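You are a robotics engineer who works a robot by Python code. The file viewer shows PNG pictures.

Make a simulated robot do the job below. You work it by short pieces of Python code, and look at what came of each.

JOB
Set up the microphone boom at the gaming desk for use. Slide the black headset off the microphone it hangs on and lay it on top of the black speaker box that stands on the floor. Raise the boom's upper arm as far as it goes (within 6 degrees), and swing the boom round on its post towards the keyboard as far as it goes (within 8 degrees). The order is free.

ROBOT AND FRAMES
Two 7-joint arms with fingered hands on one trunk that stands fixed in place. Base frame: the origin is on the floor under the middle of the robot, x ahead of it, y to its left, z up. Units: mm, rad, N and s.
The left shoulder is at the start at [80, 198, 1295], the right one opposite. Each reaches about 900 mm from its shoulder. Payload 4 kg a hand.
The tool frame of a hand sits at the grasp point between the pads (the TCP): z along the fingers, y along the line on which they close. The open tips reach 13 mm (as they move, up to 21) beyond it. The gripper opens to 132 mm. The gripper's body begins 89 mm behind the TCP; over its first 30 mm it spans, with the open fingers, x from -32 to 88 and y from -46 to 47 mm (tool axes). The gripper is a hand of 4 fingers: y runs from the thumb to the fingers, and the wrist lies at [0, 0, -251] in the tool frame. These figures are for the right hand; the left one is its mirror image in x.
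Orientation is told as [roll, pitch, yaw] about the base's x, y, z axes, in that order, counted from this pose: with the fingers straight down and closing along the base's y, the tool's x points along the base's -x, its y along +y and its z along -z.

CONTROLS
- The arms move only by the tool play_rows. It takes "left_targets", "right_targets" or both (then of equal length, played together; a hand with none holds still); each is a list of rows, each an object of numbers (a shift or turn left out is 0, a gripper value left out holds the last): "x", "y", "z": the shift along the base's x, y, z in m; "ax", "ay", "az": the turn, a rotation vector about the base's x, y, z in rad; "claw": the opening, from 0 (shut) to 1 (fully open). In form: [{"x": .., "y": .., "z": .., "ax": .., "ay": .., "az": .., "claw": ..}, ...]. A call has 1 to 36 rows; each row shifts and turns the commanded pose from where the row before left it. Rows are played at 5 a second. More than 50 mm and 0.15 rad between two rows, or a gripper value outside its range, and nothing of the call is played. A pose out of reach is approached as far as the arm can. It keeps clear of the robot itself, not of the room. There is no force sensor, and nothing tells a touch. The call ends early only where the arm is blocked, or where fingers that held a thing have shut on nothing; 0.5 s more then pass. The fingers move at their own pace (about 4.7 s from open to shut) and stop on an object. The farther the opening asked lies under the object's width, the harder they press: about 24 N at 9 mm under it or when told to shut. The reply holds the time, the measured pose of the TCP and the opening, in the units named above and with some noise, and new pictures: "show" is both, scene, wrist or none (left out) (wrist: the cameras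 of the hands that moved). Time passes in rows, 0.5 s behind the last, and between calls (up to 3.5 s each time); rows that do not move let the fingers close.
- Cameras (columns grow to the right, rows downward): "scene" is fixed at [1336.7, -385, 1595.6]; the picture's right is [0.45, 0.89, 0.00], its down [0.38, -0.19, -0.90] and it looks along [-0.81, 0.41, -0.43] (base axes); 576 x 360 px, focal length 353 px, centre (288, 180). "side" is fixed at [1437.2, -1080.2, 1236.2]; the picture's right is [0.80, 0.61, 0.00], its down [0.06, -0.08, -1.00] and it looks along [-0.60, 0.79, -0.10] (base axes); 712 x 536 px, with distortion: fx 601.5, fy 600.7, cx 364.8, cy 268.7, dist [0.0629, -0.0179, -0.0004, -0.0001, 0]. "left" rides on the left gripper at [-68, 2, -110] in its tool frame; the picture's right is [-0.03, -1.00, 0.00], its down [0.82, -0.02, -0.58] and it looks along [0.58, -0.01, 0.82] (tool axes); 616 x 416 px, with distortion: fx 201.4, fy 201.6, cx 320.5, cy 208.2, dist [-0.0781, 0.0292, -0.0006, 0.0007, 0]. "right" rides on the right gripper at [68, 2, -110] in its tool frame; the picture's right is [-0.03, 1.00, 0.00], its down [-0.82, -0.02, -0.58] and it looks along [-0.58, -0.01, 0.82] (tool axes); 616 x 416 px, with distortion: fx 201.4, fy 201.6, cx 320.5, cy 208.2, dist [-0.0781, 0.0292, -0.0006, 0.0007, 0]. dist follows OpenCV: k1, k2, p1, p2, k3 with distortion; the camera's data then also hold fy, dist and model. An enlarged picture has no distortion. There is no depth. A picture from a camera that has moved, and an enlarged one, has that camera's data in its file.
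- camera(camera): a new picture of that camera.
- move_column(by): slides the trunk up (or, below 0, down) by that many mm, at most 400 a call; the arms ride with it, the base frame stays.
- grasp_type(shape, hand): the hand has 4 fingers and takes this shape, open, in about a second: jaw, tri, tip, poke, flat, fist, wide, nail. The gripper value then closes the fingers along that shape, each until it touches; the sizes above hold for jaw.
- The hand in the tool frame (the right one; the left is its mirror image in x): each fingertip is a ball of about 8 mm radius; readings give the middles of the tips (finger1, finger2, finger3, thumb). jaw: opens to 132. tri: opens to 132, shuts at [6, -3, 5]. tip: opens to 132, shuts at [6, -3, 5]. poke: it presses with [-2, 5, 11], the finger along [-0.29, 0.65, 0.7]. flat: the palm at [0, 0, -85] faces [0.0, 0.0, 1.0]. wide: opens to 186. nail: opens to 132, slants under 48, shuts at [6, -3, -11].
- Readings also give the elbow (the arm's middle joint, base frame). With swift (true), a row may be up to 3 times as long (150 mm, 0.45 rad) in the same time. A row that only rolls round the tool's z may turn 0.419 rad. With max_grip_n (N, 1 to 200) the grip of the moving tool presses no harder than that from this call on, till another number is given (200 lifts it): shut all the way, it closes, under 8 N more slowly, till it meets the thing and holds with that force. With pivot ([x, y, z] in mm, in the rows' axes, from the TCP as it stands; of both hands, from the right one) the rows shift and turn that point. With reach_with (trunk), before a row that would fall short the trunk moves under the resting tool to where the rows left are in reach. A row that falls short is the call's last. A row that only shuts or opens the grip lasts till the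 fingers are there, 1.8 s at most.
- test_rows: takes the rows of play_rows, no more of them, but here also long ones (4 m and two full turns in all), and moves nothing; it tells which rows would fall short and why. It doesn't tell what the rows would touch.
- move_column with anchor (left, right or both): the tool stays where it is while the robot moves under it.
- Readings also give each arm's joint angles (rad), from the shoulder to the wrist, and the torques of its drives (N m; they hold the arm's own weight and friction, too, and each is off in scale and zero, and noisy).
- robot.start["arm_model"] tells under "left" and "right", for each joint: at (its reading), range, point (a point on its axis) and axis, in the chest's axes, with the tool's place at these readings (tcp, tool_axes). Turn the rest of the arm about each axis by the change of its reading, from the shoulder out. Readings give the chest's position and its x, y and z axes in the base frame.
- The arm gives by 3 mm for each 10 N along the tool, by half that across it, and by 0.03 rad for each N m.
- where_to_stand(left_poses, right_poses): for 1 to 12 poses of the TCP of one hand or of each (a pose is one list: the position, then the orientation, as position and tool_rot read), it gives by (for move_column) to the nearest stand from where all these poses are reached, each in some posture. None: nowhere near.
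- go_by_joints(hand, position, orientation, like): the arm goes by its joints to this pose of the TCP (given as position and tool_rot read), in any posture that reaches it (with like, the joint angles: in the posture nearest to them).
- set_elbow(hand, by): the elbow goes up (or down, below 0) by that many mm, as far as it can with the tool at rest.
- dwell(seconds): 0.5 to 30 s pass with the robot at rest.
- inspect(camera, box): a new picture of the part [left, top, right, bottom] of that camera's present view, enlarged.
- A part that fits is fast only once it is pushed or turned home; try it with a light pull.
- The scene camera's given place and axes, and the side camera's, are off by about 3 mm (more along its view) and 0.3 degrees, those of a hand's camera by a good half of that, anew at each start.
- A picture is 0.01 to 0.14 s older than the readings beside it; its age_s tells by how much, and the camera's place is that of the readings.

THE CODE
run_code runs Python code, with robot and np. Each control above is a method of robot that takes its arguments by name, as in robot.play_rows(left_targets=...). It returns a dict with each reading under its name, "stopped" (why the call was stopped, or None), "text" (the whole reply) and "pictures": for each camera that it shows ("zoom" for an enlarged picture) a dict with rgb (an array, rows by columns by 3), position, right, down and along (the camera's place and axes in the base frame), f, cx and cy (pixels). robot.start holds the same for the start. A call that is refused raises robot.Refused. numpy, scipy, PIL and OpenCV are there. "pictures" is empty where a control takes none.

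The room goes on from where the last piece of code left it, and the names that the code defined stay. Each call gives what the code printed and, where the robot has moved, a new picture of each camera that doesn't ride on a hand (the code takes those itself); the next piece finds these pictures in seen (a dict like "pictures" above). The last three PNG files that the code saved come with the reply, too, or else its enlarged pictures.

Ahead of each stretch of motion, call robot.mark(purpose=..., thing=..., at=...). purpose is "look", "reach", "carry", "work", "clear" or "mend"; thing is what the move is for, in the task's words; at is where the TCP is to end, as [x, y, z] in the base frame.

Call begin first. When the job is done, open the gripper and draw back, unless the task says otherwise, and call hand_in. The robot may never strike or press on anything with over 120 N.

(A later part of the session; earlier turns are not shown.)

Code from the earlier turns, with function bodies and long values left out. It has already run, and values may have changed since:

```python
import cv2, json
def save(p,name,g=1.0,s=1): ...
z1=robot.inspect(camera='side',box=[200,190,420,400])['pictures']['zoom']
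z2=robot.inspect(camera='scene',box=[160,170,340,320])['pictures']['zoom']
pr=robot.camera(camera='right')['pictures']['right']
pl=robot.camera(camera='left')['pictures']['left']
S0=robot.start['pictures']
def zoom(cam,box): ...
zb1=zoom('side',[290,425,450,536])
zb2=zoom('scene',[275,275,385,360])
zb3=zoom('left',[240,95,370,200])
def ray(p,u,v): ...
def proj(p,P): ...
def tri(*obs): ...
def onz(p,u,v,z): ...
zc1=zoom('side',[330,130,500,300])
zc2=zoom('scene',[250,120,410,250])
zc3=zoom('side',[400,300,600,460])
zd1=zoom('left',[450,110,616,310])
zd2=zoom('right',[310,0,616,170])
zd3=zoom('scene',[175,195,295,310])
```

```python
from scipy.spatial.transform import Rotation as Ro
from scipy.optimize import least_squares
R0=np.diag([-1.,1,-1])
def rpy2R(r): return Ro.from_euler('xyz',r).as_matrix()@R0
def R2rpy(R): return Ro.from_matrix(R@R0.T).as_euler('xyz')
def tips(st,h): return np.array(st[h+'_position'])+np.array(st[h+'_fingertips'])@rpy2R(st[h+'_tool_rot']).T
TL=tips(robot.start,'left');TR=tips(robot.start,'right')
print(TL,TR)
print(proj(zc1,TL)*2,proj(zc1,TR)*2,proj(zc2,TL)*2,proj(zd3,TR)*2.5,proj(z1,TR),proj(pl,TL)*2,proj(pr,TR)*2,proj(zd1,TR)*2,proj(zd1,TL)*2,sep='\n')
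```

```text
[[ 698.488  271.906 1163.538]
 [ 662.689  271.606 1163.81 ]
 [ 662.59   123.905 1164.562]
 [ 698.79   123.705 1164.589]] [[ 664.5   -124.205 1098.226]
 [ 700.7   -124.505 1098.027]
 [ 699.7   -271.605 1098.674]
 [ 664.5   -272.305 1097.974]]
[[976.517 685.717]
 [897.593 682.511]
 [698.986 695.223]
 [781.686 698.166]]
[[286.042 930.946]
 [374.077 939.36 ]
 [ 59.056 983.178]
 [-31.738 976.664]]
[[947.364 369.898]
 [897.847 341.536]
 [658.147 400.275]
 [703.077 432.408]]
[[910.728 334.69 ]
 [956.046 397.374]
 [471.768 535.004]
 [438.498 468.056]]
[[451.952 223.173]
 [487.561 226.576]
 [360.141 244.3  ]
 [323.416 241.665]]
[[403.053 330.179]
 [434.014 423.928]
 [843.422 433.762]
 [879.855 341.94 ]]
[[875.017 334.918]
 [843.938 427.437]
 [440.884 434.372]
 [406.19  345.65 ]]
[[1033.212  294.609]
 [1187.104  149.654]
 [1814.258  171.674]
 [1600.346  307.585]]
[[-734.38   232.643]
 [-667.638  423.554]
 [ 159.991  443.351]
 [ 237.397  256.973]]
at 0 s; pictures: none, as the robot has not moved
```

```python
camof={}
def name_of(p):
    pos=np.array(p['position'])
    for n,q in (('side',S0['side']),('scene',S0['scene']),('left',pl),('right',pr)):
        if np.linalg.norm(pos-q['position'])<3: return n
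names=['side','scene','left','right']
def adj(p,c):
    q=dict(p);R=Ro.from_rotvec(c[3:]).as_matrix()
    q['position']=np.array(p['position'])+c[:3]
    for k in('right','down','along'): q[k]=R@np.array(p[k])
    return q
corr=[[(zb1,520/1.5,257/1.5),(zb2,642/2,151/2),(zb3,464/2,633/2)],
[(zb1,686/1.5,204/1.5),(zb2,822/2,124/2),(zb3,285/2,585/2)],
[(zb1,732/1.5,369/1.5),(zb3,518/2,375/2)],[(zb1,902/1.5,309/1.5),(zb3,321/2,319/2)],
[(zb1,437/1.5,261/1.5),(zb2,539/2,163/2),(zb3,574/2,645/2)],
[(zb1,376/1.5,463/1.5),(zb2,378/2,390/2),(zb3,826/2,507/2)],
[(zc1,1009/2,175/2),(zc2,853/2,154/2)],
[(zc1,312/2,1030/2),(zc2,265/2,678/2),(zd2,698/2,520/2),(zd1,651/2,308/2),(zd3,1024/2.5,371/2.5)],
[(zc1,668/2,545/2),(zc2,530/2,407/2)],[(zc3,511/2,358/2),(zb2,914/2,285/2)],
[(zc3,301/2,806/2),(zb2,613/2,613/2),(zd2,432/2,739/2)],
[(zc3,387/2,694/2),(zb2,821/2,434/2),(pl,720/2,113/2),(zd2,626/2,693/2)]]
known=[(TL[2],zc1,695/2,696/2),(TL[3],zc1,779/2,699/2),(TL[1],zc1,895/2,681/2),(TR[0],zc1,284/2,931/2),(TR[1],zc1,372/2,939/2),(TR[2],zc1,56/2,986/2),
(TL[2],zc2,666/2,405/2),(TL[3],zc2,712/2,438/2),(TL[0],zc2,958/2,373/2),(TL[1],zc2,908/2,346/2),
(TR[1],zd3,973/2.5,404/2.5),(TR[2],zd3,490/2.5,547/2.5),(TL[3],zd1,240/2,265/2),(TL[2],zd1,162/2,450/2),(TR[0],zd2,520/2,735/2)]
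P0=np.array([tri(*c)[0] for c in corr])
def res(x):
    C=dict(zip(names,x[:24].reshape(4,6)));P=x[24:].reshape(-1,3);r=[]
    for n in names:
        s=1 if n in('side','scene') else .6
        r+=list(C[n][:3]/(3*s))+list(C[n][3:]/(.005*s))
    for Pi,c in zip(P,corr):
        for p,u,v in c: r+=list((proj(adj(p,C[name_of(p)]),Pi)[0]-[u,v])/1.0)
    for Pi,p,u,v in known:
        d=np.linalg.norm(Pi-p['position'])
        r+=list((proj(adj(p,C[name_of(p)]),Pi)[0]-[u,v])/(1+1.0*p['f']/d))
    return np.array(r)
sol=least_squares(res,np.r_[np.zeros(24),P0.ravel()],x_scale=np.r_[np.tile([1,1,1,.001,.001,.001],4),np.ones(P0.size)])
CAL=dict(zip(names,sol.x[:24].reshape(4,6)));print(CAL,sol.cost);print(sol.x[24:].reshape(-1,3))
def cal(p): return adj(p,CAL[name_of(p)])
ze1=zoom('side',[255,265,375,385]); ze2=zoom('side',[200,255,330,335])
save(ze1,'a.png',.45,2);save(ze2,'b.png',.45,2)
```

```text
{'side': array([ 0.942, -0.773,  0.813, -0.002,  0.001, -0.   ]), 'scene': array([-0.746, -0.792,  0.786, -0.001,  0.003,  0.003]), 'left': array([ 0.92 , -0.029, -1.224, -0.001,  0.   ,  0.001]), 'right': array([ 1.762, -0.228,  1.644,  0.002, -0.002, -0.001])} 9.301213414141996
[[ 361.971  344.81   477.319]
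 [ 387.953  441.323  477.135]
 [ 506.03   305.495  477.534]
 [ 531.376  402.747  476.93 ]
 [ 364.788  279.946  498.194]
 [ 439.992  143.934  478.337]
 [ 809.807   88.204 1346.177]
 [ 640.556  -80.222 1058.8  ]
 [ 727.502    4.554 1221.874]
 [ 830.777   96.857  920.327]
 [ 796.716   21.754  784.043]
 [ 772.574  120.314  789.654]]
at 0 s; pictures: a.png, b.png
```

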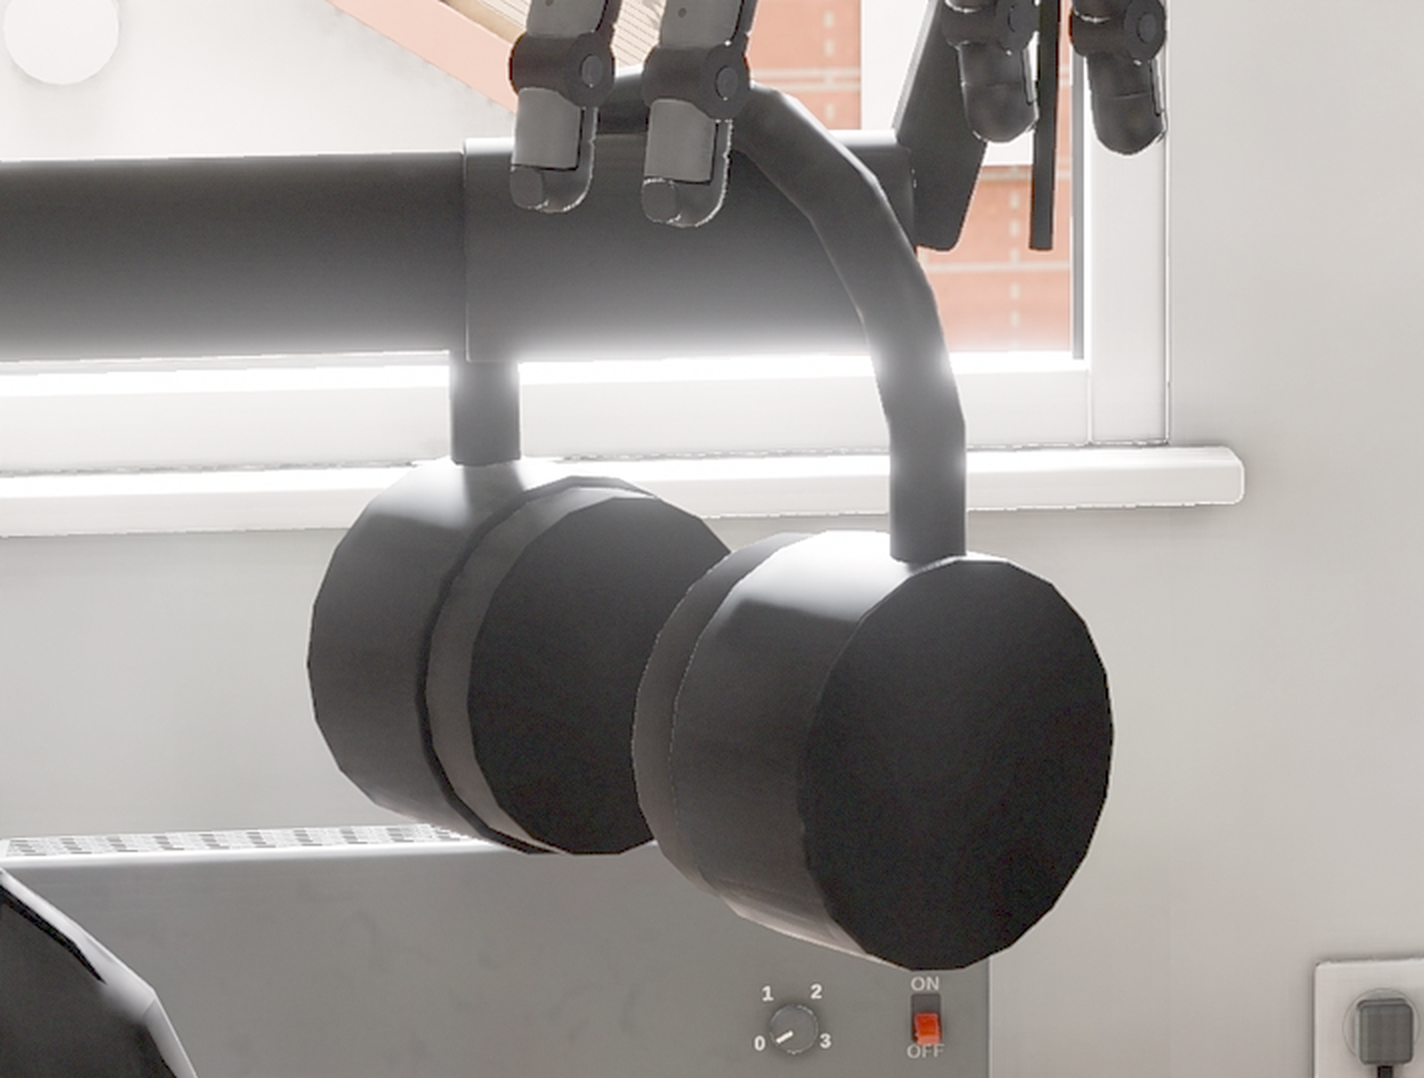

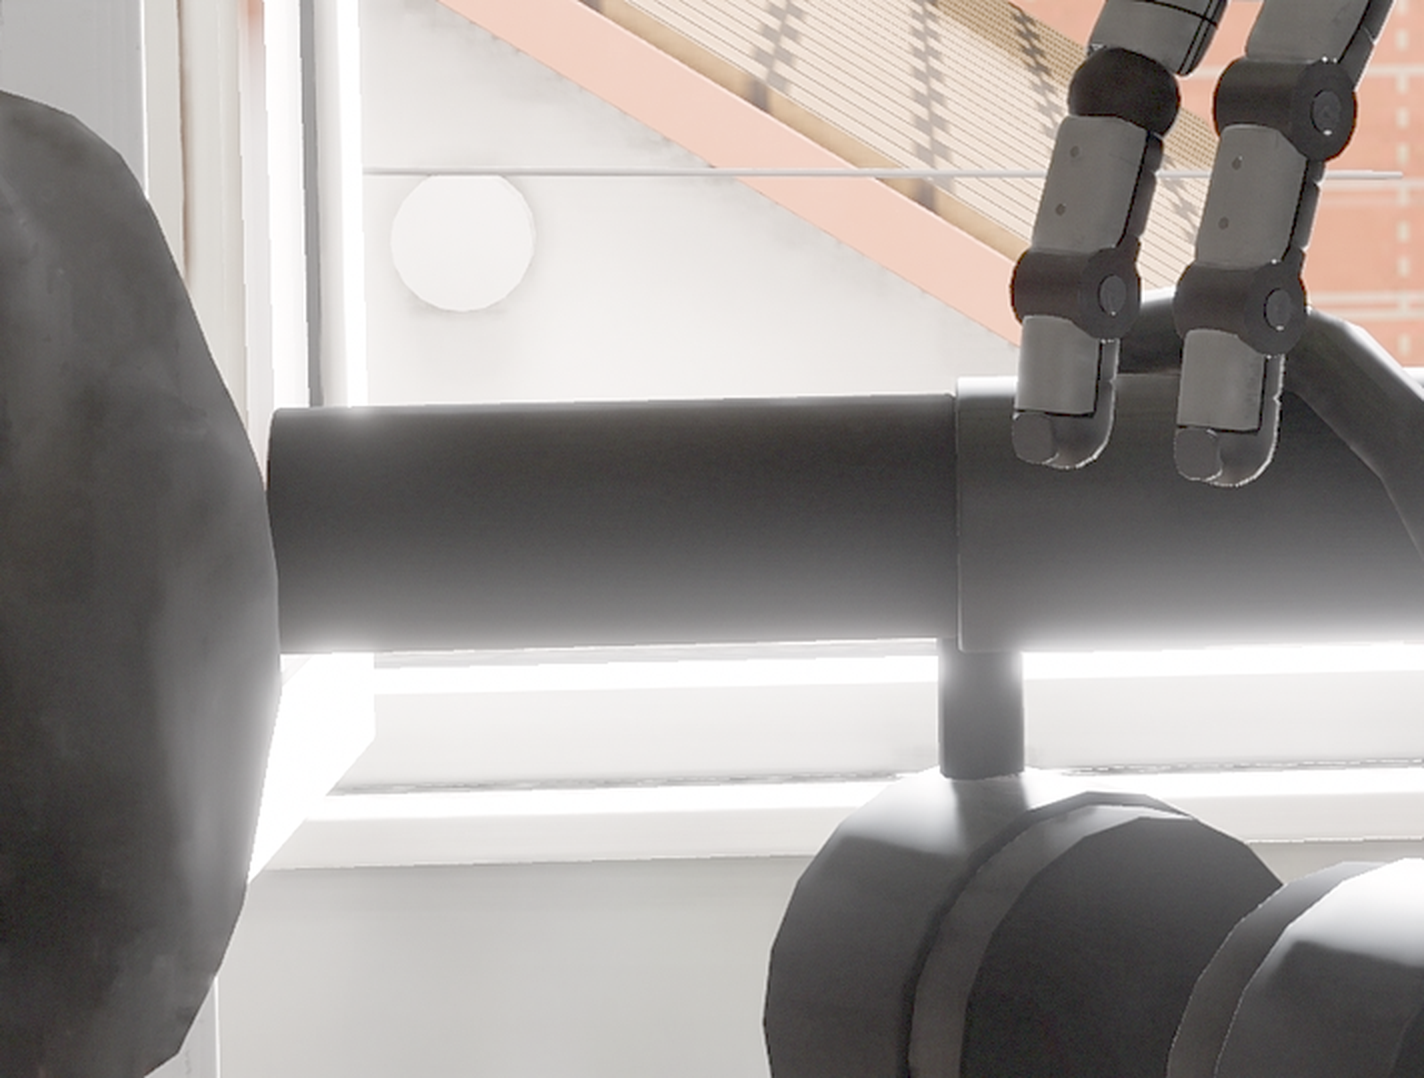

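```python
def unit(v): v=np.array(v,float);return v/np.linalg.norm(v)
def circ(c,a,r,n=360):
    a=unit(a);e=unit(np.cross(a,[0,0,1.]) if abs(a[2])<.95 else np.cross(a,[1,0,0.]));f=np.cross(a,e);t=np.linspace(0,2*np.pi,n)
    return np.array(c)+r*(np.outer(np.cos(t),e)+np.outer(np.sin(t),f))
def dcurve(p,C,pts,s):
    q=proj(p,C);pts=np.array(pts,float)/s;A=q[:-1];B=q[1:]-A
    t=np.clip(((pts[:,None]-A)*B).sum(2)/((B*B).sum(1)+1e-12),0,1)
    return np.linalg.norm(pts[:,None]-A-t[...,None]*B,axis=2).min(1)
def dirv(y,e): return np.array([np.cos(y)*np.cos(e),np.sin(y)*np.cos(e),np.sin(e)])
E1,E2,D1,D2,D3,C1,C2,C3,B1,B2,B3=[cal(z) for z in (ze1,ze2,zd1,zd2,zd3,zc1,zc2,zc3,zb1,zb2,zb3)]
def r1(x):
    c=x[:3];a=dirv(x[3],x[4]);r,t,r2,t2=x[5:]
    o=circ(c,a,r);m=circ(c-a*t,a,r);i=circ(c-a*t2,a,r2)
    return np.r_[dcurve(E1,o,[(960,555),(1050,585),(1105,665),(1112,735),(1095,845),(1055,908),(975,967),(920,968),(860,940),(815,870),(803,790),(820,680),(860,615)],2),
    dcurve(D3,o,[(900,617),(975,622),(1025,675),(1030,715),(1005,775),(935,835),(880,842),(800,822),(755,770),(755,715),(790,665)],2.5),
    dcurve(D1,o,[(460,89),(600,140),(738,178),(600,125)],2),dcurve(D2,o,[(75,535),(150,565),(250,588)],2),
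    dcurve(E1,m,[(672,740),(685,670),(720,600),(780,550)],2),dcurve(D1,m,[(386,196),(450,240),(550,275),(635,284)],2),dcurve(D2,m,[(105,339),(250,354),(410,392)],2),
    dcurve(E1,i,[(632,740),(650,650),(700,575),(660,850)],2),dcurve(D1,i,[(366,234),(430,278),(520,311),(590,320)],2),dcurve(D2,i,[(128,252),(200,248),(350,270),(455,298)],2)]
s1=least_squares(r1,[664,-140,949,-.3,0,45,35,42,50],x_scale=[1,1,1,.02,.02,1,1,1,1]);print(s1.x,np.abs(s1.fun).mean())
def r2(x):
    c=x[:3];a=dirv(x[3],x[4]);r,t,r2,t2=s1.x[5:]
    o=circ(c,a,r);m=circ(c+a*t,a,r);i=circ(c+a*t2,a,r2)
    return np.r_[dcurve(E1,o,[(308,660),(315,600),(350,530),(400,478),(340,770)],2),dcurve(E1,i,[(468,700),(480,610),(530,535),(620,497),(700,515),(520,825),(600,853)],2),dcurve(E1,m,[(420,700),(440,590),(500,515),(590,477),(450,790)],2),
    dcurve(D3,i,[(703,510),(720,465),(770,420),(825,400),(930,460),(730,568)],2.5),dcurve(D3,o,[(669,400),(680,372)],2.5),dcurve(D3,m,[(690,470),(720,415),(780,373)],2.5)]
s2=least_squares(r2,[500,-90,949,-.3,0],x_scale=[1,1,1,.02,.02]);print(s2.x,np.abs(s2.fun).mean())
print(s1.x[:3]-s2.x[:3],np.linalg.norm(s1.x[:3]-s2.x[:3]))
def r3(x):
    c=x[:3];a=dirv(x[3],x[4]);r,t,r2,t2=x[5:]
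    o=circ(c,a,r);m=circ(c+a*t,a,r);i=circ(c+a*t2,a,r2)
    return np.r_[dcurve(D1,o,[(497,410),(520,368),(570,344),(640,339),(700,355),(725,390),(520,450),(600,466)],2),dcurve(E1,o,[(895,130),(913,190)],2),
    dcurve(D2,o,[(585,409),(700,378),(800,320),(915,215),(1030,125)],2),
    dcurve(E2,m,[(958,378),(957,500),(961,650)],2),dcurve(D3,m,[(648,290),(660,342),(655,250)],2.5),
    dcurve(E2,i,[(275,409),(268,470),(283,653)],2),dcurve(D3,i,[(370,147),(338,180),(326,230),(340,269)],2.5),dcurve(D1,i,[(660,725),(700,748),(760,755),(800,738),(808,715)],2)]
s3=least_squares(r3,[612,-90,1060,-2.36,0,27,110,24,250],x_scale=[1,1,1,.02,.02,1,1,1,1]);print(s3.x,np.abs(s3.fun).mean(), s3.x[:3]+dirv(*s3.x[3:5])*s3.x[8])
print('leg near',tri((E1,928/2,556/2),(D3,882/2.5,603/2.5),(D2,272/2,535/2),(D1,672/2,195/2)))
print('bend near',tri((E1,927/2,430/2),(D3,875/2.5,520/2.5),(D2,335/2,575/2),(D1,760/2,222/2)))
```

```text
[ 665.061 -141.269  948.94    -0.178    0.022   47.476   47.282   44.969   65.382] 0.8409640351718509
[ 472.926 -106.928  947.304   -0.177    0.013] 1.267533090828121
[192.135 -34.342   1.636] 195.18685113417945
[ 604.39   -87.916 1058.952   -2.354   -0.005   26.945  104.895   23.417  234.652] 1.2016942176877257 [ 438.784 -254.153 1057.759]
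leg near (array([ 653.197, -138.926,  994.279]), [0.8, 1.1, 1.2, 0.5])
bend near (array([ 654.07 , -136.838, 1026.145]), [2.6, 3.0, 4.6, 1.9])
at 0 s; pictures: none, as the robot has not moved
```

```python
SS,SC,PL,PR=cal(S0['side']),cal(S0['scene']),cal(pl),cal(pr)
def poly(pts,n=30):
    pts=np.array(pts,float);return np.concatenate([np.linspace(a,b,n) for a,b in zip(pts[:-1],pts[1:])])
cur=poly([(0,225),(150,225),(300,238),(450,262),(580,285)])/2
for uv in [(100,233),(135,250),(212,349),(250,378),(270,425),(290,457),(345,500)]:
    best=min(((tri((SS,*uv),(PR,*q)),q) for q in cur),key=lambda t:t[0][1][0]);print('side',uv,best)
for uv in [(5,269),(35,284),(58,298),(80,311),(140,317),(160,340)]:
    best=min(((tri((SC,*uv),(PR,*q)),q) for q in cur),key=lambda t:t[0][1][0]);print('scene',uv,best)
print('logo',tri((SS,205,422),(PR,138/2,468/2)))
print('desk',[onz(PL,u/2,v/2,780).round() for u,v in [(550,0),(690,188),(720,196),(800,173),(860,110)]])
print('desk',[onz(PR,u/2,v/2,780).round() for u,v in [(950,232),(845,255),(790,310),(760,380),(500,610)]])
print('kbd',[onz(PR,u/2,v/2,800).round() for u,v in [(755,458),(803,497),(670,590),(625,560)]])
print('monitor',tri((SS,494,127),(SC,446,96)),tri((SS,491,263),(SC,422,222)))
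so=np.array([446.8,373.6,477.3]);ss=unit([.26,.966,0]);st_=np.array([ss[1],-ss[0],0])
def ST(P): d=P-so;return np.array([d@ss,d@st_,d[2]]).round(1)
for n,uv in dict(railA=(283,268),railA2=(880,442),railB=(243,610),railB2=(790,750),railE=(915,505),railE2=(845,705)).items(): print(n,ST(onz(B3,uv[0]/2,uv[1]/2,482)))
print('knob',ST(tri((B1,540/1.5,338/1.5),(B2,574/2,295/2),(B3,627/2,507/2))[0]),'toggle',ST(np.array([364.8,279.9,498.2])))
print(ST(tri((B1,693/1.5,173/1.5),(B2,844/2,88/2),(B3,243/2,610/2))[0]))
zf1=zoom('scene',[0,240,200,360]);zf2=zoom('side',[0,220,380,536]);zf3=zoom('left',[320,0,560,110])
save(zf1,'a.png',.5,2);save(zf2,'b.png',.5,1.5);save(zf3,'c.png',.7,2)
```

```text
side (100, 233) ((array([ 601.669, -529.077, 1115.137]), [113.1, 113.1]), array([  0. , 112.5]))
side (135, 250) ((array([ 603.838, -492.259, 1108.411]), [87.0, 87.0]), array([  0. , 112.5]))
side (212, 349) ((array([ 641.231, -453.022, 1006.67 ]), [0.2, 0.2]), array([ 56.897, 112.5  ]))
side (250, 378) ((array([ 662.982, -391.174,  946.826]), [0.1, 0.1]), array([170.69, 122.31]))
side (270, 425) ((array([ 693.502, -374.225,  865.101]), [0.4, 0.4]), array([217.241, 129.759]))
side (290, 457) ((array([ 718.356, -352.978,  807.287]), [0.6, 0.6]), array([242.931, 134.172]))
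side (345, 500) ((array([ 770.629, -272.676,  712.82 ]), [4.5, 4.5]), array([290. , 142.5]))
scene (5, 269) ((array([ 617.913, -582.53 , 1064.415]), [98.8, 98.8]), array([  0. , 112.5]))
scene (35, 284) ((array([ 621.409, -561.641, 1041.757]), [68.7, 68.7]), array([  0. , 112.5]))
scene (58, 298) ((array([ 628.045, -544.514, 1022.425]), [42.4, 42.4]), array([  0. , 112.5]))
scene (80, 311) ((array([ 637.273, -525.036, 1006.729]), [16.5, 16.5]), array([  0. , 112.5]))
scene (140, 317) ((array([ 651.227, -422.999,  968.644]), [0.3, 0.3]), array([129.31 , 117.207]))
scene (160, 340) ((array([ 676.603, -392.2  ,  904.921]), [0.5, 0.5]), array([191.379, 125.621]))
logo (array([ 828.52 , -620.321,  974.294]), [6.1, 6.1])
desk [array([853., 284., 780.]), array([705., 144., 780.]), array([698., 110., 780.]), array([725.,  26., 780.]), array([783., -22., 780.])]
desk [array([698., 122., 780.]), array([721.,  17., 780.]), array([780., -32., 780.]), array([871., -53., 780.]), array([1410., -511.,  780.])]
kbd [array([983., -49., 800.]), array([1063.,   35.,  800.]), array([1305., -160.,  800.]), array([1209., -239.,  800.])]
monitor (array([ 793.448,  274.327, 1430.685]), [0.3, 0.3]) (array([ 792.815,  274.518, 1105.025]), [0.7, 0.7])
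railA [70.2 94.7  4.7]
railA2 [-238.3   96.4    4.7]
railB [ 69.5 -94.1   4.7]
railB2 [-249.3  -92.7    4.7]
railE [-267.7   69.6    4.7]
railE2 [-270.8  -55.1    4.7]
knob [-120.2   29.7   17.3] toggle [-111.8  -54.8   20.9]
[ 70.1 -93.7   3.9]
at 0 s; pictures: a.png, b.png, c.png
```

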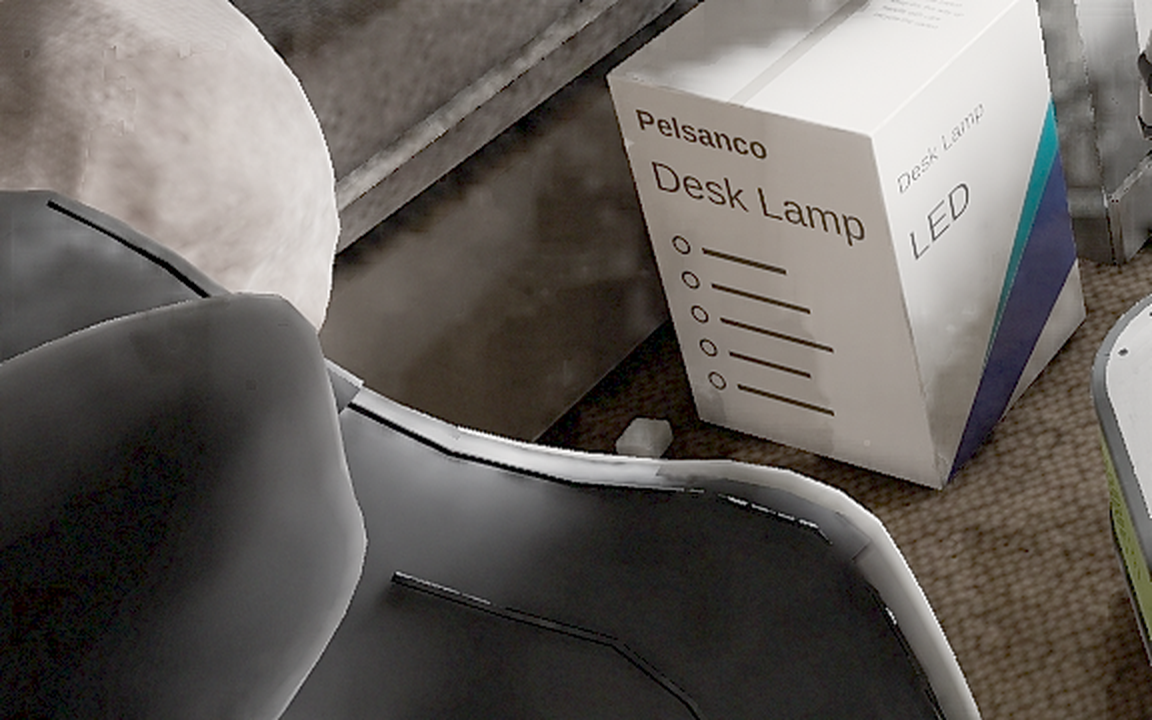

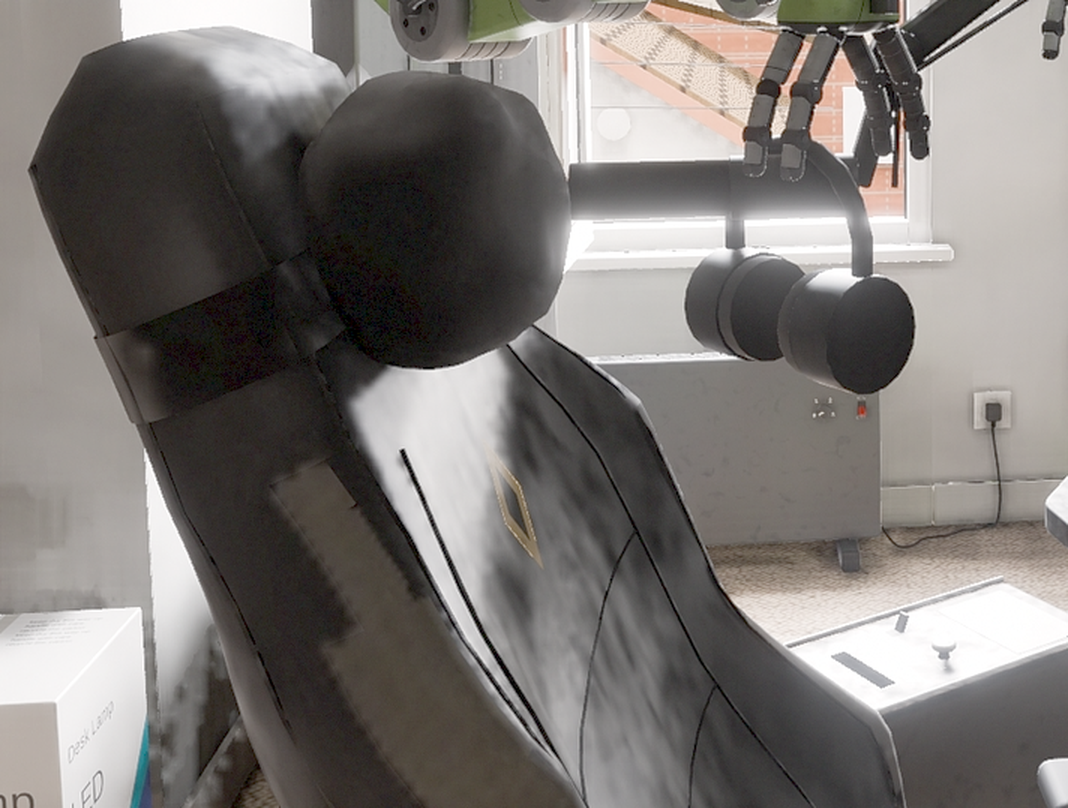

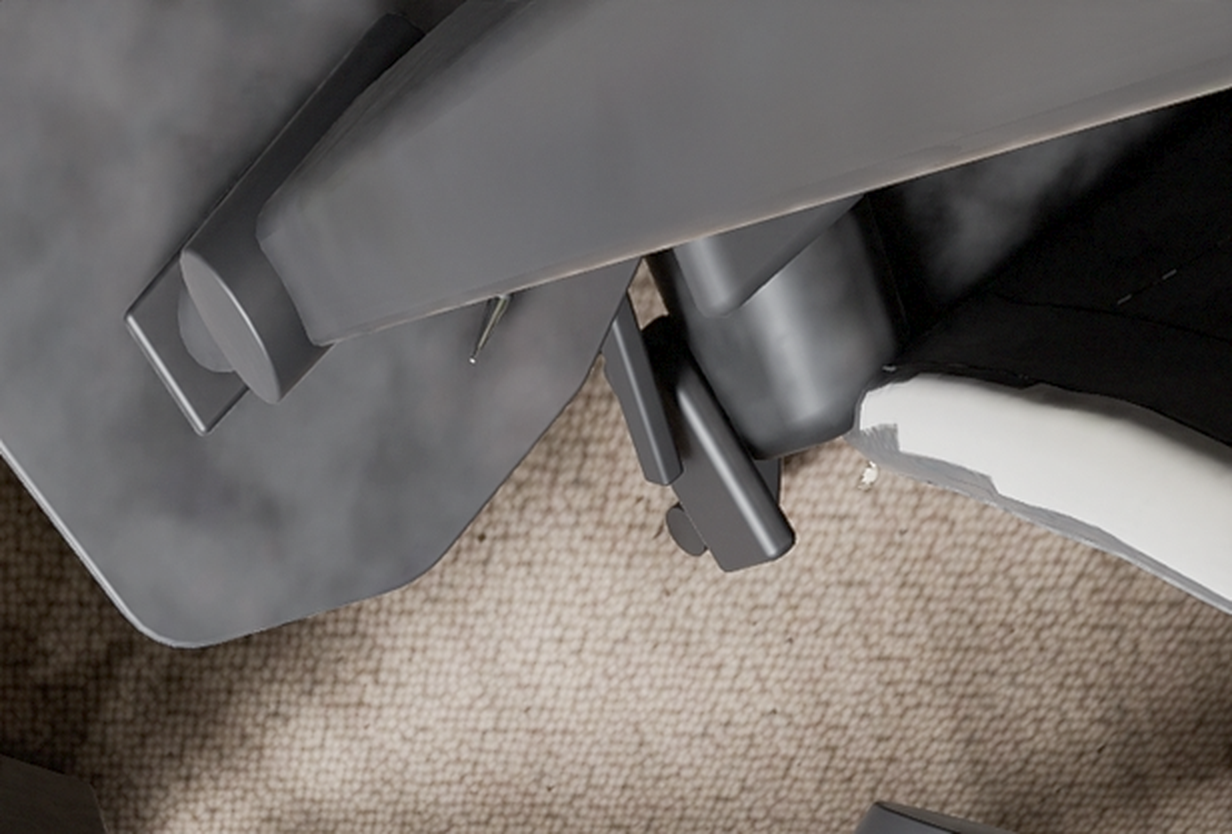

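```python
def vplane(p,u,v):
    o,d=ray(p,u,v);n=unit([-d[1],d[0]]);return n,n@o[:2]
def vint(*obs):
    L=[vplane(*o) for o in obs];return np.linalg.lstsq(np.array([l[0] for l in L]),np.array([l[1] for l in L]),rcond=None)[0]
post=vint((C3,481/2,600/2),(B2,894/2,460/2));print('post',post)
head=tri((C2,268/2,468/2),(D3,1028/2.5,80/2.5),(C1,325/2,700/2));print('head face',head)
print('plate',[tri(*c)[0] for c in [((C3,433/2,748/2),(B2,796/2,572/2)),((C3,574/2,740/2),(B2,950/2,607/2))]])
d=s3.x[:2]-post;print('heading',np.degrees(np.arctan2(d[1],d[0])));d=np.array([438.8,-254.2])-post;H0=np.arctan2(d[1],d[0]);print(np.degrees(H0))
def onboom(p,u,v,h,off=0):
    er=np.array([np.cos(h),np.sin(h),0]);et=np.array([-np.sin(h),np.cos(h),0]);o,d=ray(p,u,v);O=np.r_[post,0]
    P=o+d*(off-(o-O)@et)/(d@et);return np.array([(P-O)@er,P[2]])
er=np.array([np.cos(H0),np.sin(H0),0]);et=np.array([-np.sin(H0),np.cos(H0),0])
for P in ([809.8,88.2,1346.2],[830.8,96.9,920.3],head[0],[640.6,-80.2,1058.8],[727.5,4.6,1221.9]):
    q=np.array(P)-np.r_[post,0];print(q@er,q@et,q[2])
for off in (9,12,15):
  print(off,'side top',[onboom(C1,u/2,v/2,H0,off) for u,v in [(905,182),(620,410),(335,628)]],'bot',[onboom(C1,u/2,v/2,H0,off) for u,v in [(780,407),(600,550),(410,697)]])
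  print(off,'scene top',[onboom(C2,u/2,v/2,H0,-off) for u,v in [(760,133),(440,320),(310,398)]],'bot',[onboom(C2,u/2,v/2,H0,off) for u,v in [(650,304),(500,386),(360,460)]])
print('head far',onboom(D1,915/2,655/2,H0,-20))
```

```text
post [808.926 119.228]
head face (array([ 644.18 ,  -77.695, 1170.935]), [1.2, 0.7, 0.7])
plate [array([813.591,  79.043, 790.437]), array([846.415, 114.622, 790.335])]
heading -134.63688558921947
-134.7455039905048
21.422195688343706 22.463709607337307 1346.2
0.45996344293647295 31.254319329626732 920.3
255.83711564642223 21.61718430547083 1170.934575388336
260.13657746230405 20.837691687420765 1058.8
138.7341365187483 22.86187867148519 1221.9
9 side top [array([  53.849, 1344.548]), array([ 152.511, 1267.271]), array([ 250.26 , 1194.072])] bot [array([  96.903, 1268.339]), array([ 159.273, 1219.951]), array([ 224.711, 1170.52 ])]
9 scene top [array([  59.029, 1339.807]), array([ 186.916, 1240.874]), array([ 246.704, 1193.601])] bot [array([  94.491, 1269.163]), array([ 155.225, 1222.588]), array([ 217.297, 1176.268])]
12 side top [array([  54.68 , 1344.296]), array([ 153.112, 1267.2  ]), array([ 250.633, 1194.173])] bot [array([  97.634, 1268.265]), array([ 159.858, 1219.991]), array([ 225.143, 1170.675])]
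12 scene top [array([  59.319, 1338.765]), array([ 187.725, 1239.431]), array([ 247.755, 1191.966])] bot [array([  94.046, 1270.525]), array([ 154.528, 1224.144]), array([ 216.341, 1178.017])]
15 side top [array([  55.512, 1344.045]), array([ 153.713, 1267.129]), array([ 251.005, 1194.273])] bot [array([  98.365, 1268.192]), array([ 160.444, 1220.03 ]), array([ 225.575, 1170.831])]
15 scene top [array([  59.609, 1337.724]), array([ 188.534, 1237.987]), array([ 248.807, 1190.33 ])] bot [array([  93.602, 1271.886]), array([ 153.83, 1225.7 ]), array([ 215.385, 1179.765])]
head far [ 248.42  1172.531]
at 0 s; pictures: none, as the robot has not moved
```

```python
AM=robot.start['arm_model']
def fk(h,q,cz=1294.7,cp=None,ca=None):
    m=AM[h];R=np.eye(3);t=np.zeros(3);pts=[]
    for i in range(7):
        p=np.array(m['point'][i]);pts.append(R@p+t)
        Ri=Ro.from_rotvec(unit(m['axis'][i])*(q[i]-m['at'][i])).as_matrix()
        t=t+R@(p-Ri@p);R=R@Ri
    P=R@np.array(m['tcp'])+t;T=R@np.array(m['tool_axes']).T
    A=np.array(robot.start['chest axes'] if ca is None else ca).T;c=np.array([5.3,-.5,cz] if cp is None else cp)
    return A@P+c,A@T,np.array(pts)@A.T+c
for h in('left','right'):
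    P,T,pts=fk(h,robot.start[h+'_joint angles']);print(P,R2rpy(T),pts[3])
def ik(h,P,T,q0,cz,w=3.):
    rg=np.array(AM[h]['range']);q0=np.clip(q0,rg[:,0]+1e-3,rg[:,1]-1e-3)
    def f(q):
        p,t,_=fk(h,q,cz);return np.r_[p-P,300*Ro.from_matrix(t@T.T).as_rotvec(),w*(q-q0)]
    s=least_squares(f,q0,bounds=(rg[:,0],rg[:,1]));return s.x,np.linalg.norm(s.fun[:6])
def rot(ax,a): return Ro.from_rotvec(unit(ax)*a).as_matrix()
ha=dirv(-.177,0);hn=np.array([-ha[1],ha[0],0]);up=np.array([0,0,1.]);HC=(s1.x[:3]+s2.x[:3])/2
HR=np.stack([ha,hn,up],1)
def grasp(e):
    z=hn*np.cos(e)+up*np.sin(e);y=-ha;return HC-ha*65+up*8,np.stack([np.cross(y,z),y,z],1)
tilt=np.radians(15.3)
def placed(s,t,tl=tilt):
    u=ss*np.cos(tl)-up*np.sin(tl);return so+ss*s+st_*t+up*52,np.stack([st_,np.cross(u,st_),u],1)
for e in (10,20,30):
  for cz in (1100,1180):
    G,GT=grasp(np.radians(e));C,CR=placed(-195,0);M=CR@HR.T;Pp=C+M@(G-HC);PT=M@GT
    print('e',e,cz,G,R2rpy(GT),Pp,R2rpy(PT))
    q=np.array(robot.start['right_joint angles'])
    P0_,T0_=np.array(robot.start['right_position'])+[0,0,cz-1294.7],R0
    for nm,P,T in (('pre',G-GT[:,2]*200,GT),('g',G,GT),('slid',G+[-170,-170,18],GT),('low',G+[-150,-170,-150],GT),('abv',Pp+[0,0,80],PT),('pl',Pp,PT)):
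        rv=Ro.from_matrix(T@T0_.T).as_rotvec();me=0
        for k in np.linspace(.2,1,5):
            q,er_=ik('right',P0_+(P-P0_)*k,Ro.from_rotvec(rv*k).as_matrix()@T0_,q,cz);me=max(me,er_)
        P0_,T0_=P,T
        print('  ',nm,q,round(me,1),round(er_,1),fk('right',q,cz)[2][[3,5]].round().tolist())
```

```text
[ 676.314  197.014 1171.239] [-0.    -0.003  0.   ] [ 385.085  197.    1322.738]
[ 677.097 -198.121 1105.637] [-0.    -0.003  0.   ] [ 390.712 -198.    1243.697]
e 10 1100 [ 505.009 -112.653  956.122] [-3.142 -1.396 -1.748] [335.358 209.646 527.189] [0.    0.093 1.308]
   pre [ 0.738 -0.012  1.609  0.035  2.862  2.862 -1.525] 225.3 225.3 [[202.0, -309.0, 973.0], [429.0, -515.0, 955.0]]
   g [ 0.353  0.127  1.658  0.035  2.862  2.862 -1.266] 253.5 253.5 [[247.0, -259.0, 1005.0], [533.0, -365.0, 1045.0]]
   slid [ 0.812 -0.179  1.658  0.035  2.862  2.862 -1.641] 280.9 280.9 [[177.0, -300.0, 955.0], [385.0, -520.0, 902.0]]
   low [ 0.934 -0.477  1.658  0.035  2.862  2.862 -1.895] 257.4 167.6 [[135.0, -272.0, 921.0], [297.0, -492.0, 781.0]]
   abv [-1.024  0.662 -0.29   1.425  2.195  2.413  0.361] 71.8 0.1 [[183.0, -29.0, 824.0], [341.0, 232.0, 857.0]]
   pl [-1.024  0.695 -0.337  1.171  2.466  1.977  0.638] 0.0 0.0 [[184.0, -27.0, 826.0], [341.0, 232.0, 777.0]]
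e 10 1180 [ 505.009 -112.653  956.122] [-3.142 -1.396 -1.748] [335.358 209.646 527.189] [0.    0.093 1.308]
   pre [ 0.778  1.392 -0.454  0.035  2.862  2.862 -2.084] 131.8 124.6 [[309.0, -424.0, 1080.0], [474.0, -587.0, 878.0]]
   g [ 0.436  1.457 -0.454  0.035  2.862  2.862 -2.034] 207.6 207.6 [[377.0, -337.0, 1101.0], [599.0, -440.0, 915.0]]
   slid [ 0.85   1.287 -0.454  0.035  2.862  2.862 -2.163] 222.2 222.2 [[284.0, -431.0, 1047.0], [423.0, -588.0, 822.0]]
   low [ 0.906  1.068 -0.454  0.035  2.862  2.862 -2.323] 194.7 78.4 [[249.0, -413.0, 983.0], [345.0, -536.0, 718.0]]
   abv [-1.024  0.677 -0.306  1.159  2.465  1.98   0.636] 119.4 0.1 [[184.0, -27.0, 906.0], [341.0, 232.0, 857.0]]
   pl [-1.024  0.862 -0.3    0.539  2.712  1.407  0.897] 0.2 0.2 [[208.0, 13.0, 948.0], [341.0, 232.0, 778.0]]
e 20 1100 [ 505.009 -112.653  956.122] [ 3.142 -1.222 -1.748] [335.358 209.646 527.189] [ 0.    -0.082  1.308]
   pre [ 0.754  1.425 -0.454  0.035  2.862  2.862 -2.07 ] 191.3 191.3 [[317.0, -420.0, 1011.0], [491.0, -584.0, 817.0]]
   g [ 0.396  1.584 -0.454  0.035  2.862  2.862 -1.958] 269.3 269.3 [[389.0, -327.0, 1063.0], [635.0, -430.0, 910.0]]
   slid [ 0.819  1.404 -0.454  0.035  2.862  2.862 -2.08 ] 299.6 299.6 [[301.0, -434.0, 1004.0], [461.0, -605.0, 805.0]]
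   low [ 0.888  1.12  -0.454  0.035  2.862  2.862 -2.288] 274.5 165.9 [[259.0, -418.0, 917.0], [365.0, -549.0, 661.0]]
   abv [-0.998  0.536 -0.304  1.643  2.356  2.255  0.456] 218.0 0.1 [[166.0, -64.0, 801.0], [330.0, 190.0, 858.0]]
   pl [-0.998  0.549 -0.358  1.428  2.571  1.869  0.666] 0.0 0.0 [[164.0, -68.0, 799.0], [330.0, 190.0, 778.0]]
e 20 1180 [ 505.009 -112.653  956.122] [ 3.142 -1.222 -1.748] [335.358 209.646 527.189] [ 0.    -0.082  1.308]
   pre [ 0.792  1.293 -0.454  0.035  2.862  2.862 -2.172] 147.7 147.7 [[298.0, -419.0, 1049.0], [446.0, -569.0, 825.0]]
   g [ 0.451  1.404 -0.454  0.035  2.862  2.862 -2.123] 235.5 235.5 [[371.0, -339.0, 1084.0], [582.0, -441.0, 885.0]]
   slid [ 0.866  1.229 -0.454  0.035  2.862  2.862 -2.209] 242.0 242.0 [[275.0, -428.0, 1029.0], [403.0, -577.0, 793.0]]
   low [ 0.922  1.025 -0.454  0.035  2.862  2.862 -2.35 ] 214.4 104.6 [[240.0, -409.0, 971.0], [327.0, -524.0, 700.0]]
   abv [-0.998  0.5   -0.265  1.387  2.569  1.874  0.664] 94.9 0.1 [[164.0, -68.0, 878.0], [330.0, 190.0, 858.0]]
   pl [-0.998  0.605 -0.332  1.041  2.745  1.466  0.83 ] 0.0 0.0 [[175.0, -51.0, 890.0], [330.0, 190.0, 778.0]]
e 30 1100 [ 505.009 -112.653  956.122] [-3.142 -1.047 -1.748] [335.358 209.646 527.189] [ 0.    -0.257  1.308]
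   pre [ 0.758  1.319 -0.454  0.035  2.862  2.862 -2.168] 217.7 217.7 [[308.0, -414.0, 977.0], [465.0, -563.0, 759.0]]
   g [ 0.406  1.527 -0.454  0.035  2.862  2.862 -2.057] 304.1 304.1 [[386.0, -329.0, 1044.0], [622.0, -431.0, 876.0]]
   slid [ 0.834  1.337 -0.454  0.035  2.862  2.862 -2.136] 326.7 326.7 [[292.0, -432.0, 982.0], [440.0, -596.0, 769.0]]
   low [ 0.906  1.07  -0.454  0.035  2.862  2.862 -2.319] 301.4 197.0 [[249.0, -413.0, 903.0], [345.0, -536.0, 639.0]]
   abv [-0.967  0.383 -0.249  1.777  2.538  2.051  0.559] 188.8 0.0 [[148.0, -99.0, 783.0], [319.0, 148.0, 850.0]]
   pl [-0.967  0.395 -0.319  1.579  2.712  1.696  0.711] 0.0 0.0 [[144.0, -105.0, 781.0], [319.0, 148.0, 770.0]]
e 30 1180 [ 505.009 -112.653  956.122] [-3.142 -1.047 -1.748] [335.358 209.646 527.189] [ 0.    -0.257  1.308]
   pre [ 0.799  1.2   -0.454  0.035  2.862  2.862 -2.253] 178.8 178.8 [[287.0, -411.0, 1020.0], [419.0, -546.0, 778.0]]
   g [ 0.463  1.351 -0.454  0.035  2.862  2.862 -2.211] 267.9 267.9 [[364.0, -340.0, 1067.0], [564.0, -439.0, 856.0]]
   slid [ 0.883  1.17  -0.454  0.035  2.862  2.862 -2.252] 268.4 268.4 [[265.0, -424.0, 1012.0], [381.0, -564.0, 764.0]]
   low [ 0.942  0.982 -0.454  0.035  2.862  2.862 -2.372] 241.6 142.6 [[230.0, -404.0, 960.0], [308.0, -511.0, 683.0]]
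   abv [-0.967  0.363 -0.257  1.55   2.711  1.697  0.71 ] 133.4 0.0 [[144.0, -105.0, 860.0], [319.0, 148.0, 850.0]]
   pl [-0.967  0.449 -0.329  1.251  2.861  1.333  0.825] 0.0 0.0 [[153.0, -92.0, 866.0], [319.0, 148.0, 770.0]]
at 0 s; pictures: none, as the robot has not moved
```

```python
from scipy.interpolate import CubicSpline, PchipInterpolator
from scipy.spatial.transform import RotationSpline
def TO(hd,el,roll=0):
    "tool pointing at heading hd, elevation el (deg); roll 0: tool x is below/behind"
    h,e=np.radians([hd,el]);z=dirv(h,e);y=np.array([-np.sin(h),np.cos(h),0]);T=np.stack([np.cross(y,z),y,z],1)
    return T@rot([0,0,1],np.radians(roll))
def pose(st,h): return np.array(st[h+'_position'],float),rpy2R(st[h+'_tool_rot'])
def path(keys,mm=40,rad=.13,ease=True):
    P=np.array([k[0] for k in keys],float);R=Ro.from_matrix([k[1] for k in keys])
    d=np.maximum(np.linalg.norm(np.diff(P,axis=0),axis=1)/mm,(R[1:]*R[:-1].inv()).magnitude()/rad)+1e-6
    t=np.r_[0,np.cumsum(d)];sp=PchipInterpolator(t,P);sr=RotationSpline(t,R)
    tt=np.linspace(0,t[-1],1500);p=sp(tt);r=sr(tt)
    L=np.r_[0,np.cumsum(np.maximum(np.linalg.norm(np.diff(p,axis=0),axis=1)/mm,(r[1:]*r[:-1].inv()).magnitude()/rad))]
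    n=int(np.ceil(L[-1]+(1.5 if ease else 0)));w=np.ones(n)
    if ease and n>=5: w[[0,-1]]=.45;w[[1,-2]]=.8
    u=np.interp(np.r_[0,np.cumsum(w)]/w.sum()*L[-1],L,tt)
    return list(zip(sp(u),sr(u).as_matrix()))
def rows(ps,claw=None):
    out=[]
    for (a,A),(b,B) in zip(ps[:-1],ps[1:]):
        d=(b-a)/1000;v=Ro.from_matrix(B@A.T).as_rotvec()
        r=dict(zip(['x','y','z','ax','ay','az'],map(float,np.r_[d,v])))
        if claw is not None: r['claw']=claw
        out.append(r)
    return out
G,GT=grasp(np.radians(15))
print(np.abs(TO(0,-90)-R0).max(),np.abs(TO(79.86,15)-GT).max())
st=robot.start
keys=[pose(st,'right'),([615,-320,1110],TO(-25,-75)),([530,-440,1040],TO(-38,-45)),([505,-440,950],TO(-38,-15)),([500,-370,915],TO(-10,0)),([490,-270,920],TO(45,10)),(G-GT[:,2]*70,GT)]
ps=path(keys);print(len(ps))
r=robot.test_rows(right_targets=rows(ps));print(r)
```

```text
6.123233995736766e-17 2.3244962452151352e-05
32
{'stopped': None, 'text': 'right hand would fall short: row 16, 17, 18, 19, 20, 21, 22, 23, 24, 25, 26, 27, 28, 29, 30, 31 (row 16: joint 5 at its end (1 is at the shoulder); short by 16.0 mm and 0.105 rad; another posture of the arm reaches the last pose; with reach_with the robot looks for a place from which the rows are in reach)\nright fingertips at the last pose, as now bent (base frame): [[419.0, -156.0, 923.0], [418.0, -166.0, 958.0], [563.0, -191.0, 958.0], [565.0, -182.0, 923.0]]', 'right hand would fall short': 'row 16, 17, 18, 19, 20, 21, 22, 23, 24, 25, 26, 27, 28, 29, 30, 31 (row 16: joint 5 at its end (1 is at the shoulder); short by 16.0 mm and 0.105 rad; another posture of the arm reaches the last pose; with reach_with the robot looks for a place from which the rows are in reach)', 'right fingertips at the last pose, as now bent (base frame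)': [[419.0, -156.0, 923.0], [418.0, -166.0, 958.0], [563.0, -191.0, 958.0], [565.0, -182.0, 923.0]], 'pictures': {}}
at 0 s; pictures: scene, side
```

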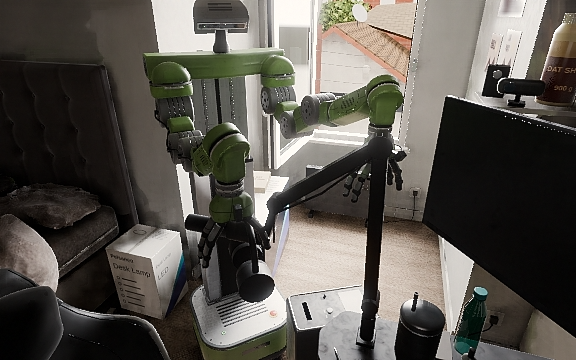

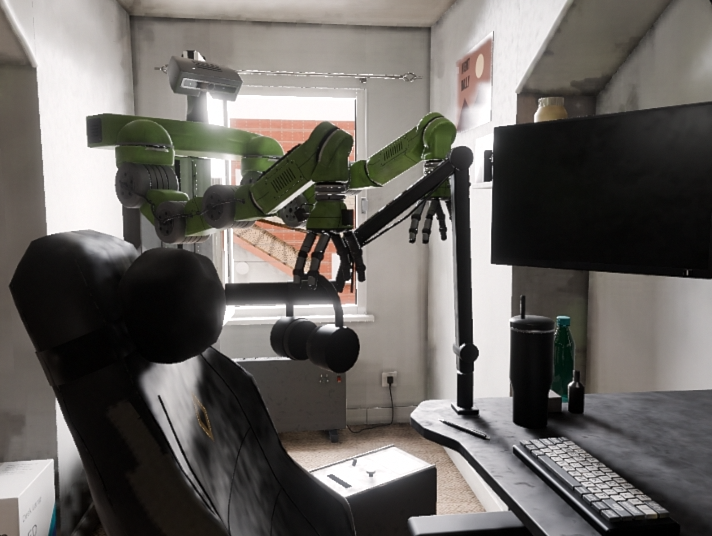

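```python
def jac(h,q,cz):
    p,t,_=fk(h,q,cz);J=np.zeros((6,7))
    for i in range(7):
        d=q.copy();d[i]+=1e-5;p2,t2,_=fk(h,d,cz);J[:,i]=np.r_[p2-p,300*Ro.from_matrix(t2@t.T).as_rotvec()]/1e-5
    return p,t,J
def track(h,q,ps,cz,show=True,every=1):
    rg=np.array(AM[h]['range']);q=np.array(q,float);Q=[]
    for k,(P,T) in enumerate(ps):
        for it in range(14):
            p,t,J=jac(h,q,cz);e=np.r_[P-p,300*Ro.from_matrix(T@t.T).as_rotvec()]
            if np.linalg.norm(e)<.3: break
            for _ in range(3):
                dq=J.T@np.linalg.solve(J@J.T+100*np.eye(6),e*min(1,15/np.linalg.norm(e)))
                bad=((q<=rg[:,0]+1e-6)&(dq<0))|((q>=rg[:,1]-1e-6)&(dq>0))
                if not bad.any():break
                J[:,bad]=0
            q=np.clip(q+dq,rg[:,0],rg[:,1])
        pts=fk(h,q,cz)[2];f=unit(pts[5]-pts[4]);Q.append(q)
        if show and (k%every==0 or k==len(ps)-1): print(k,q.round(2),'err',round(np.linalg.norm(e)),'P',P.round(),'W',pts[5].round(),'E',pts[3].round(),'fore',np.degrees([-q[0] if h=='right' else q[0],np.arcsin(f[2])]).round(),'tool',np.degrees([np.arctan2(T[1,2],T[0,2]),np.arcsin(T[2,2])]).round())
    return Q
Q=track('right',st['right_joint angles'],ps,1294.7)
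```

```text
0 [-0.    1.06  0.48  0.52  1.86  2.85  0.29] err 0 P [ 682. -198. 1103.] W [ 682. -198. 1355.] E [ 395. -198. 1244.] fore [ 0. 28.] tool [-90. -90.]
1 [0.02 0.96 0.63 0.5  1.84 2.86 0.3 ] err 0 P [ 675. -213. 1105.] W [ 668. -211. 1357.] E [ 385. -205. 1237.] fore [-1. 30.] tool [-15. -88.]
2 [0.06 0.81 0.82 0.51 1.83 2.86 0.35] err 0 P [ 662. -238. 1108.] W [ 643. -232. 1358.] E [ 367. -216. 1225.] fore [-3. 32.] tool [-16. -86.]
3 [0.11 0.66 0.98 0.55 1.81 2.86 0.4 ] err 0 P [ 645. -268. 1109.] W [ 613. -257. 1358.] E [ 346. -228. 1209.] fore [-6. 36.] tool [-18. -82.]
4 [0.16 0.51 1.09 0.66 1.79 2.86 0.45] err 0 P [ 628. -299. 1110.] W [ 580. -280. 1356.] E [ 326. -238. 1190.] fore [-9. 40.] tool [-22. -78.]
5 [0.21 0.37 1.14 0.83 1.79 2.84 0.5 ] err 0 P [ 609. -330. 1109.] W [ 544. -298. 1350.] E [ 305. -247. 1164.] fore [-12.  44.] tool [-26. -73.]
6 [0.27 0.24 1.1  1.07 1.83 2.77 0.56] err 0 P [ 588. -363. 1101.] W [ 506. -316. 1333.] E [ 284. -255. 1130.] fore [-15.  48.] tool [-30. -68.]
7 [0.33 0.15 0.99 1.32 1.92 2.64 0.65] err 0 P [ 569. -394. 1086.] W [ 469. -331. 1308.] E [ 263. -260. 1092.] fore [-19.  51.] tool [-33. -62.]
8 [0.38 0.07 0.84 1.58 2.07 2.43 0.79] err 0 P [ 549. -422. 1067.] W [ 432. -340. 1274.] E [ 234. -260. 1053.] fore [-22.  53.] tool [-35. -55.]
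9 [ 0.41 -0.02  0.69  1.79  2.22  2.18  0.96] err 0 P [ 534. -438. 1048.] W [ 401. -337. 1235.] E [ 200. -250. 1019.] fore [-23.  51.] tool [-37. -48.]
10 [ 0.39 -0.11  0.57  1.94  2.31  1.9   1.15] err 0 P [ 525. -440. 1029.] W [ 378. -320. 1194.] E [ 162. -232.  993.] fore [-22.  47.] tool [-39. -41.]
11 [ 0.37 -0.19  0.43  2.04  2.38  1.59  1.36] err 0 P [ 518. -440. 1007.] W [ 358. -304. 1146.] E [ 120. -213.  976.] fore [-21.  40.] tool [-40. -34.]
12 [ 0.35 -0.27  0.31  2.08  2.42  1.25  1.58] err 0 P [ 512. -440.  983.] W [ 341. -293. 1094.] E [  78. -197.  967.] fore [-20.  31.] tool [-41. -26.]
13 [ 0.35 -0.32  0.19  2.07  2.44  0.9   1.79] err 0 P [ 507. -440.  960.] W [ 324. -288. 1041.] E [  45. -185.  964.] fore [-20.  21.] tool [-40. -19.]
14 [ 0.4  -0.34  0.11  2.03  2.51  0.58  1.91] err 0 P [ 504. -438.  944.] W [ 306. -294.  998.] E [  24. -175.  965.] fore [-23.  13.] tool [-36. -12.]
15 [ 0.45 -0.37  0.07  1.98  2.75  0.3   1.82] err 0 P [ 503. -425.  932.] W [ 288. -298.  966.] E [  11. -165.  967.] fore [-26.   6.] tool [-30.  -8.]
16 [ 0.5  -1.    1.22  1.11  2.68 -0.21  2.13] err 0 P [ 502. -405.  923.] W [ 272. -304.  942.] E [  20. -165. 1048.] fore [-29. -13.] tool [-24.  -4.]
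17 [ 0.57 -1.04  1.34  0.94  2.5  -0.47  2.4 ] err 0 P [ 501. -385.  917.] W [ 260. -313.  925.] E [  28. -165. 1060.] fore [-33. -19.] tool [-17.  -2.]
18 [ 0.64 -1.03  1.37  0.85  2.38 -0.7   2.6 ] err 0 P [ 500. -369.  915.] W [ 252. -327.  915.] E [  37. -166. 1062.] fore [-37. -22.] tool [-10.   0.]
19 [ 0.72 -0.98  1.37  0.78  2.31 -0.92  2.76] err 0 P [ 499. -356.  915.] W [ 248. -346.  907.] E [  48. -170. 1060.] fore [-41. -23.] tool [-2.  2.]
20 [ 0.78 -0.91  1.35  0.72  2.27 -1.14  2.89] err 0 P [ 497. -344.  915.] W [ 247. -365.  900.] E [  59. -178. 1056.] fore [-45. -24.] tool [5. 3.]
21 [ 0.83 -0.83  1.32  0.66  2.26 -1.33  3.  ] err 0 P [ 495. -331.  916.] W [ 250. -384.  894.] E [  71. -189. 1051.] fore [-47. -24.] tool [12.  5.]
22 [ 0.85 -0.76  1.51  0.3   2.32 -1.55  3.  ] err 0 P [ 494. -319.  917.] W [ 258. -402.  889.] E [  96. -217. 1074.] fore [-49. -30.] tool [19.  6.]
23 [ 0.85 -0.63  1.56  0.03  2.36 -1.72  3.  ] err 6 P [ 492. -306.  917.] W [ 269. -413.  883.] E [ 117. -241. 1087.] fore [-49. -35.] tool [27.  7.]
24 [ 0.81 -0.56  1.48  0.03  2.38 -1.79  3.  ] err 26 P [ 491. -293.  918.] W [ 284. -410.  873.] E [ 126. -246. 1079.] fore [-46. -35.] tool [34.  8.]
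25 [ 0.76 -0.48  1.39  0.03  2.4  -1.86  3.  ] err 45 P [ 490. -278.  919.] W [ 300. -406.  863.] E [ 136. -251. 1071.] fore [-43. -36.] tool [41.  9.]
26 [ 0.7  -0.4   1.3   0.03  2.42 -1.92  3.  ] err 64 P [ 490. -262.  921.] W [ 319. -400.  855.] E [ 147. -255. 1064.] fore [-40. -36.] tool [49. 11.]
27 [ 0.64 -0.32  1.21  0.03  2.44 -1.97  3.  ] err 81 P [ 490. -244.  924.] W [ 339. -392.  847.] E [ 161. -259. 1059.] fore [-37. -37.] tool [56. 12.]
28 [ 0.58 -0.23  1.12  0.03  2.45 -2.03  3.  ] err 99 P [ 491. -225.  927.] W [ 361. -383.  840.] E [ 176. -261. 1053.] fore [-33. -37.] tool [63. 13.]
29 [ 0.52 -0.11  0.99  0.03  2.47 -2.09  3.  ] err 115 P [ 492. -205.  932.] W [ 387. -372.  833.] E [ 196. -264. 1048.] fore [-30. -38.] tool [71. 14.]
30 [ 0.46  0.05  0.81  0.03  2.48 -2.16  3.  ] err 126 P [ 493. -189.  936.] W [ 414. -364.  824.] E [ 222. -269. 1044.] fore [-26. -39.] tool [77. 15.]
31 [ 0.44  0.62  0.1   0.03  2.53 -2.35  3.  ] err 125 P [ 493. -179.  938.] W [ 456. -374.  806.] E [ 292. -297. 1054.] fore [-25. -47.] tool [80. 15.]
at 0 s; pictures: none, as the robot has not moved
```

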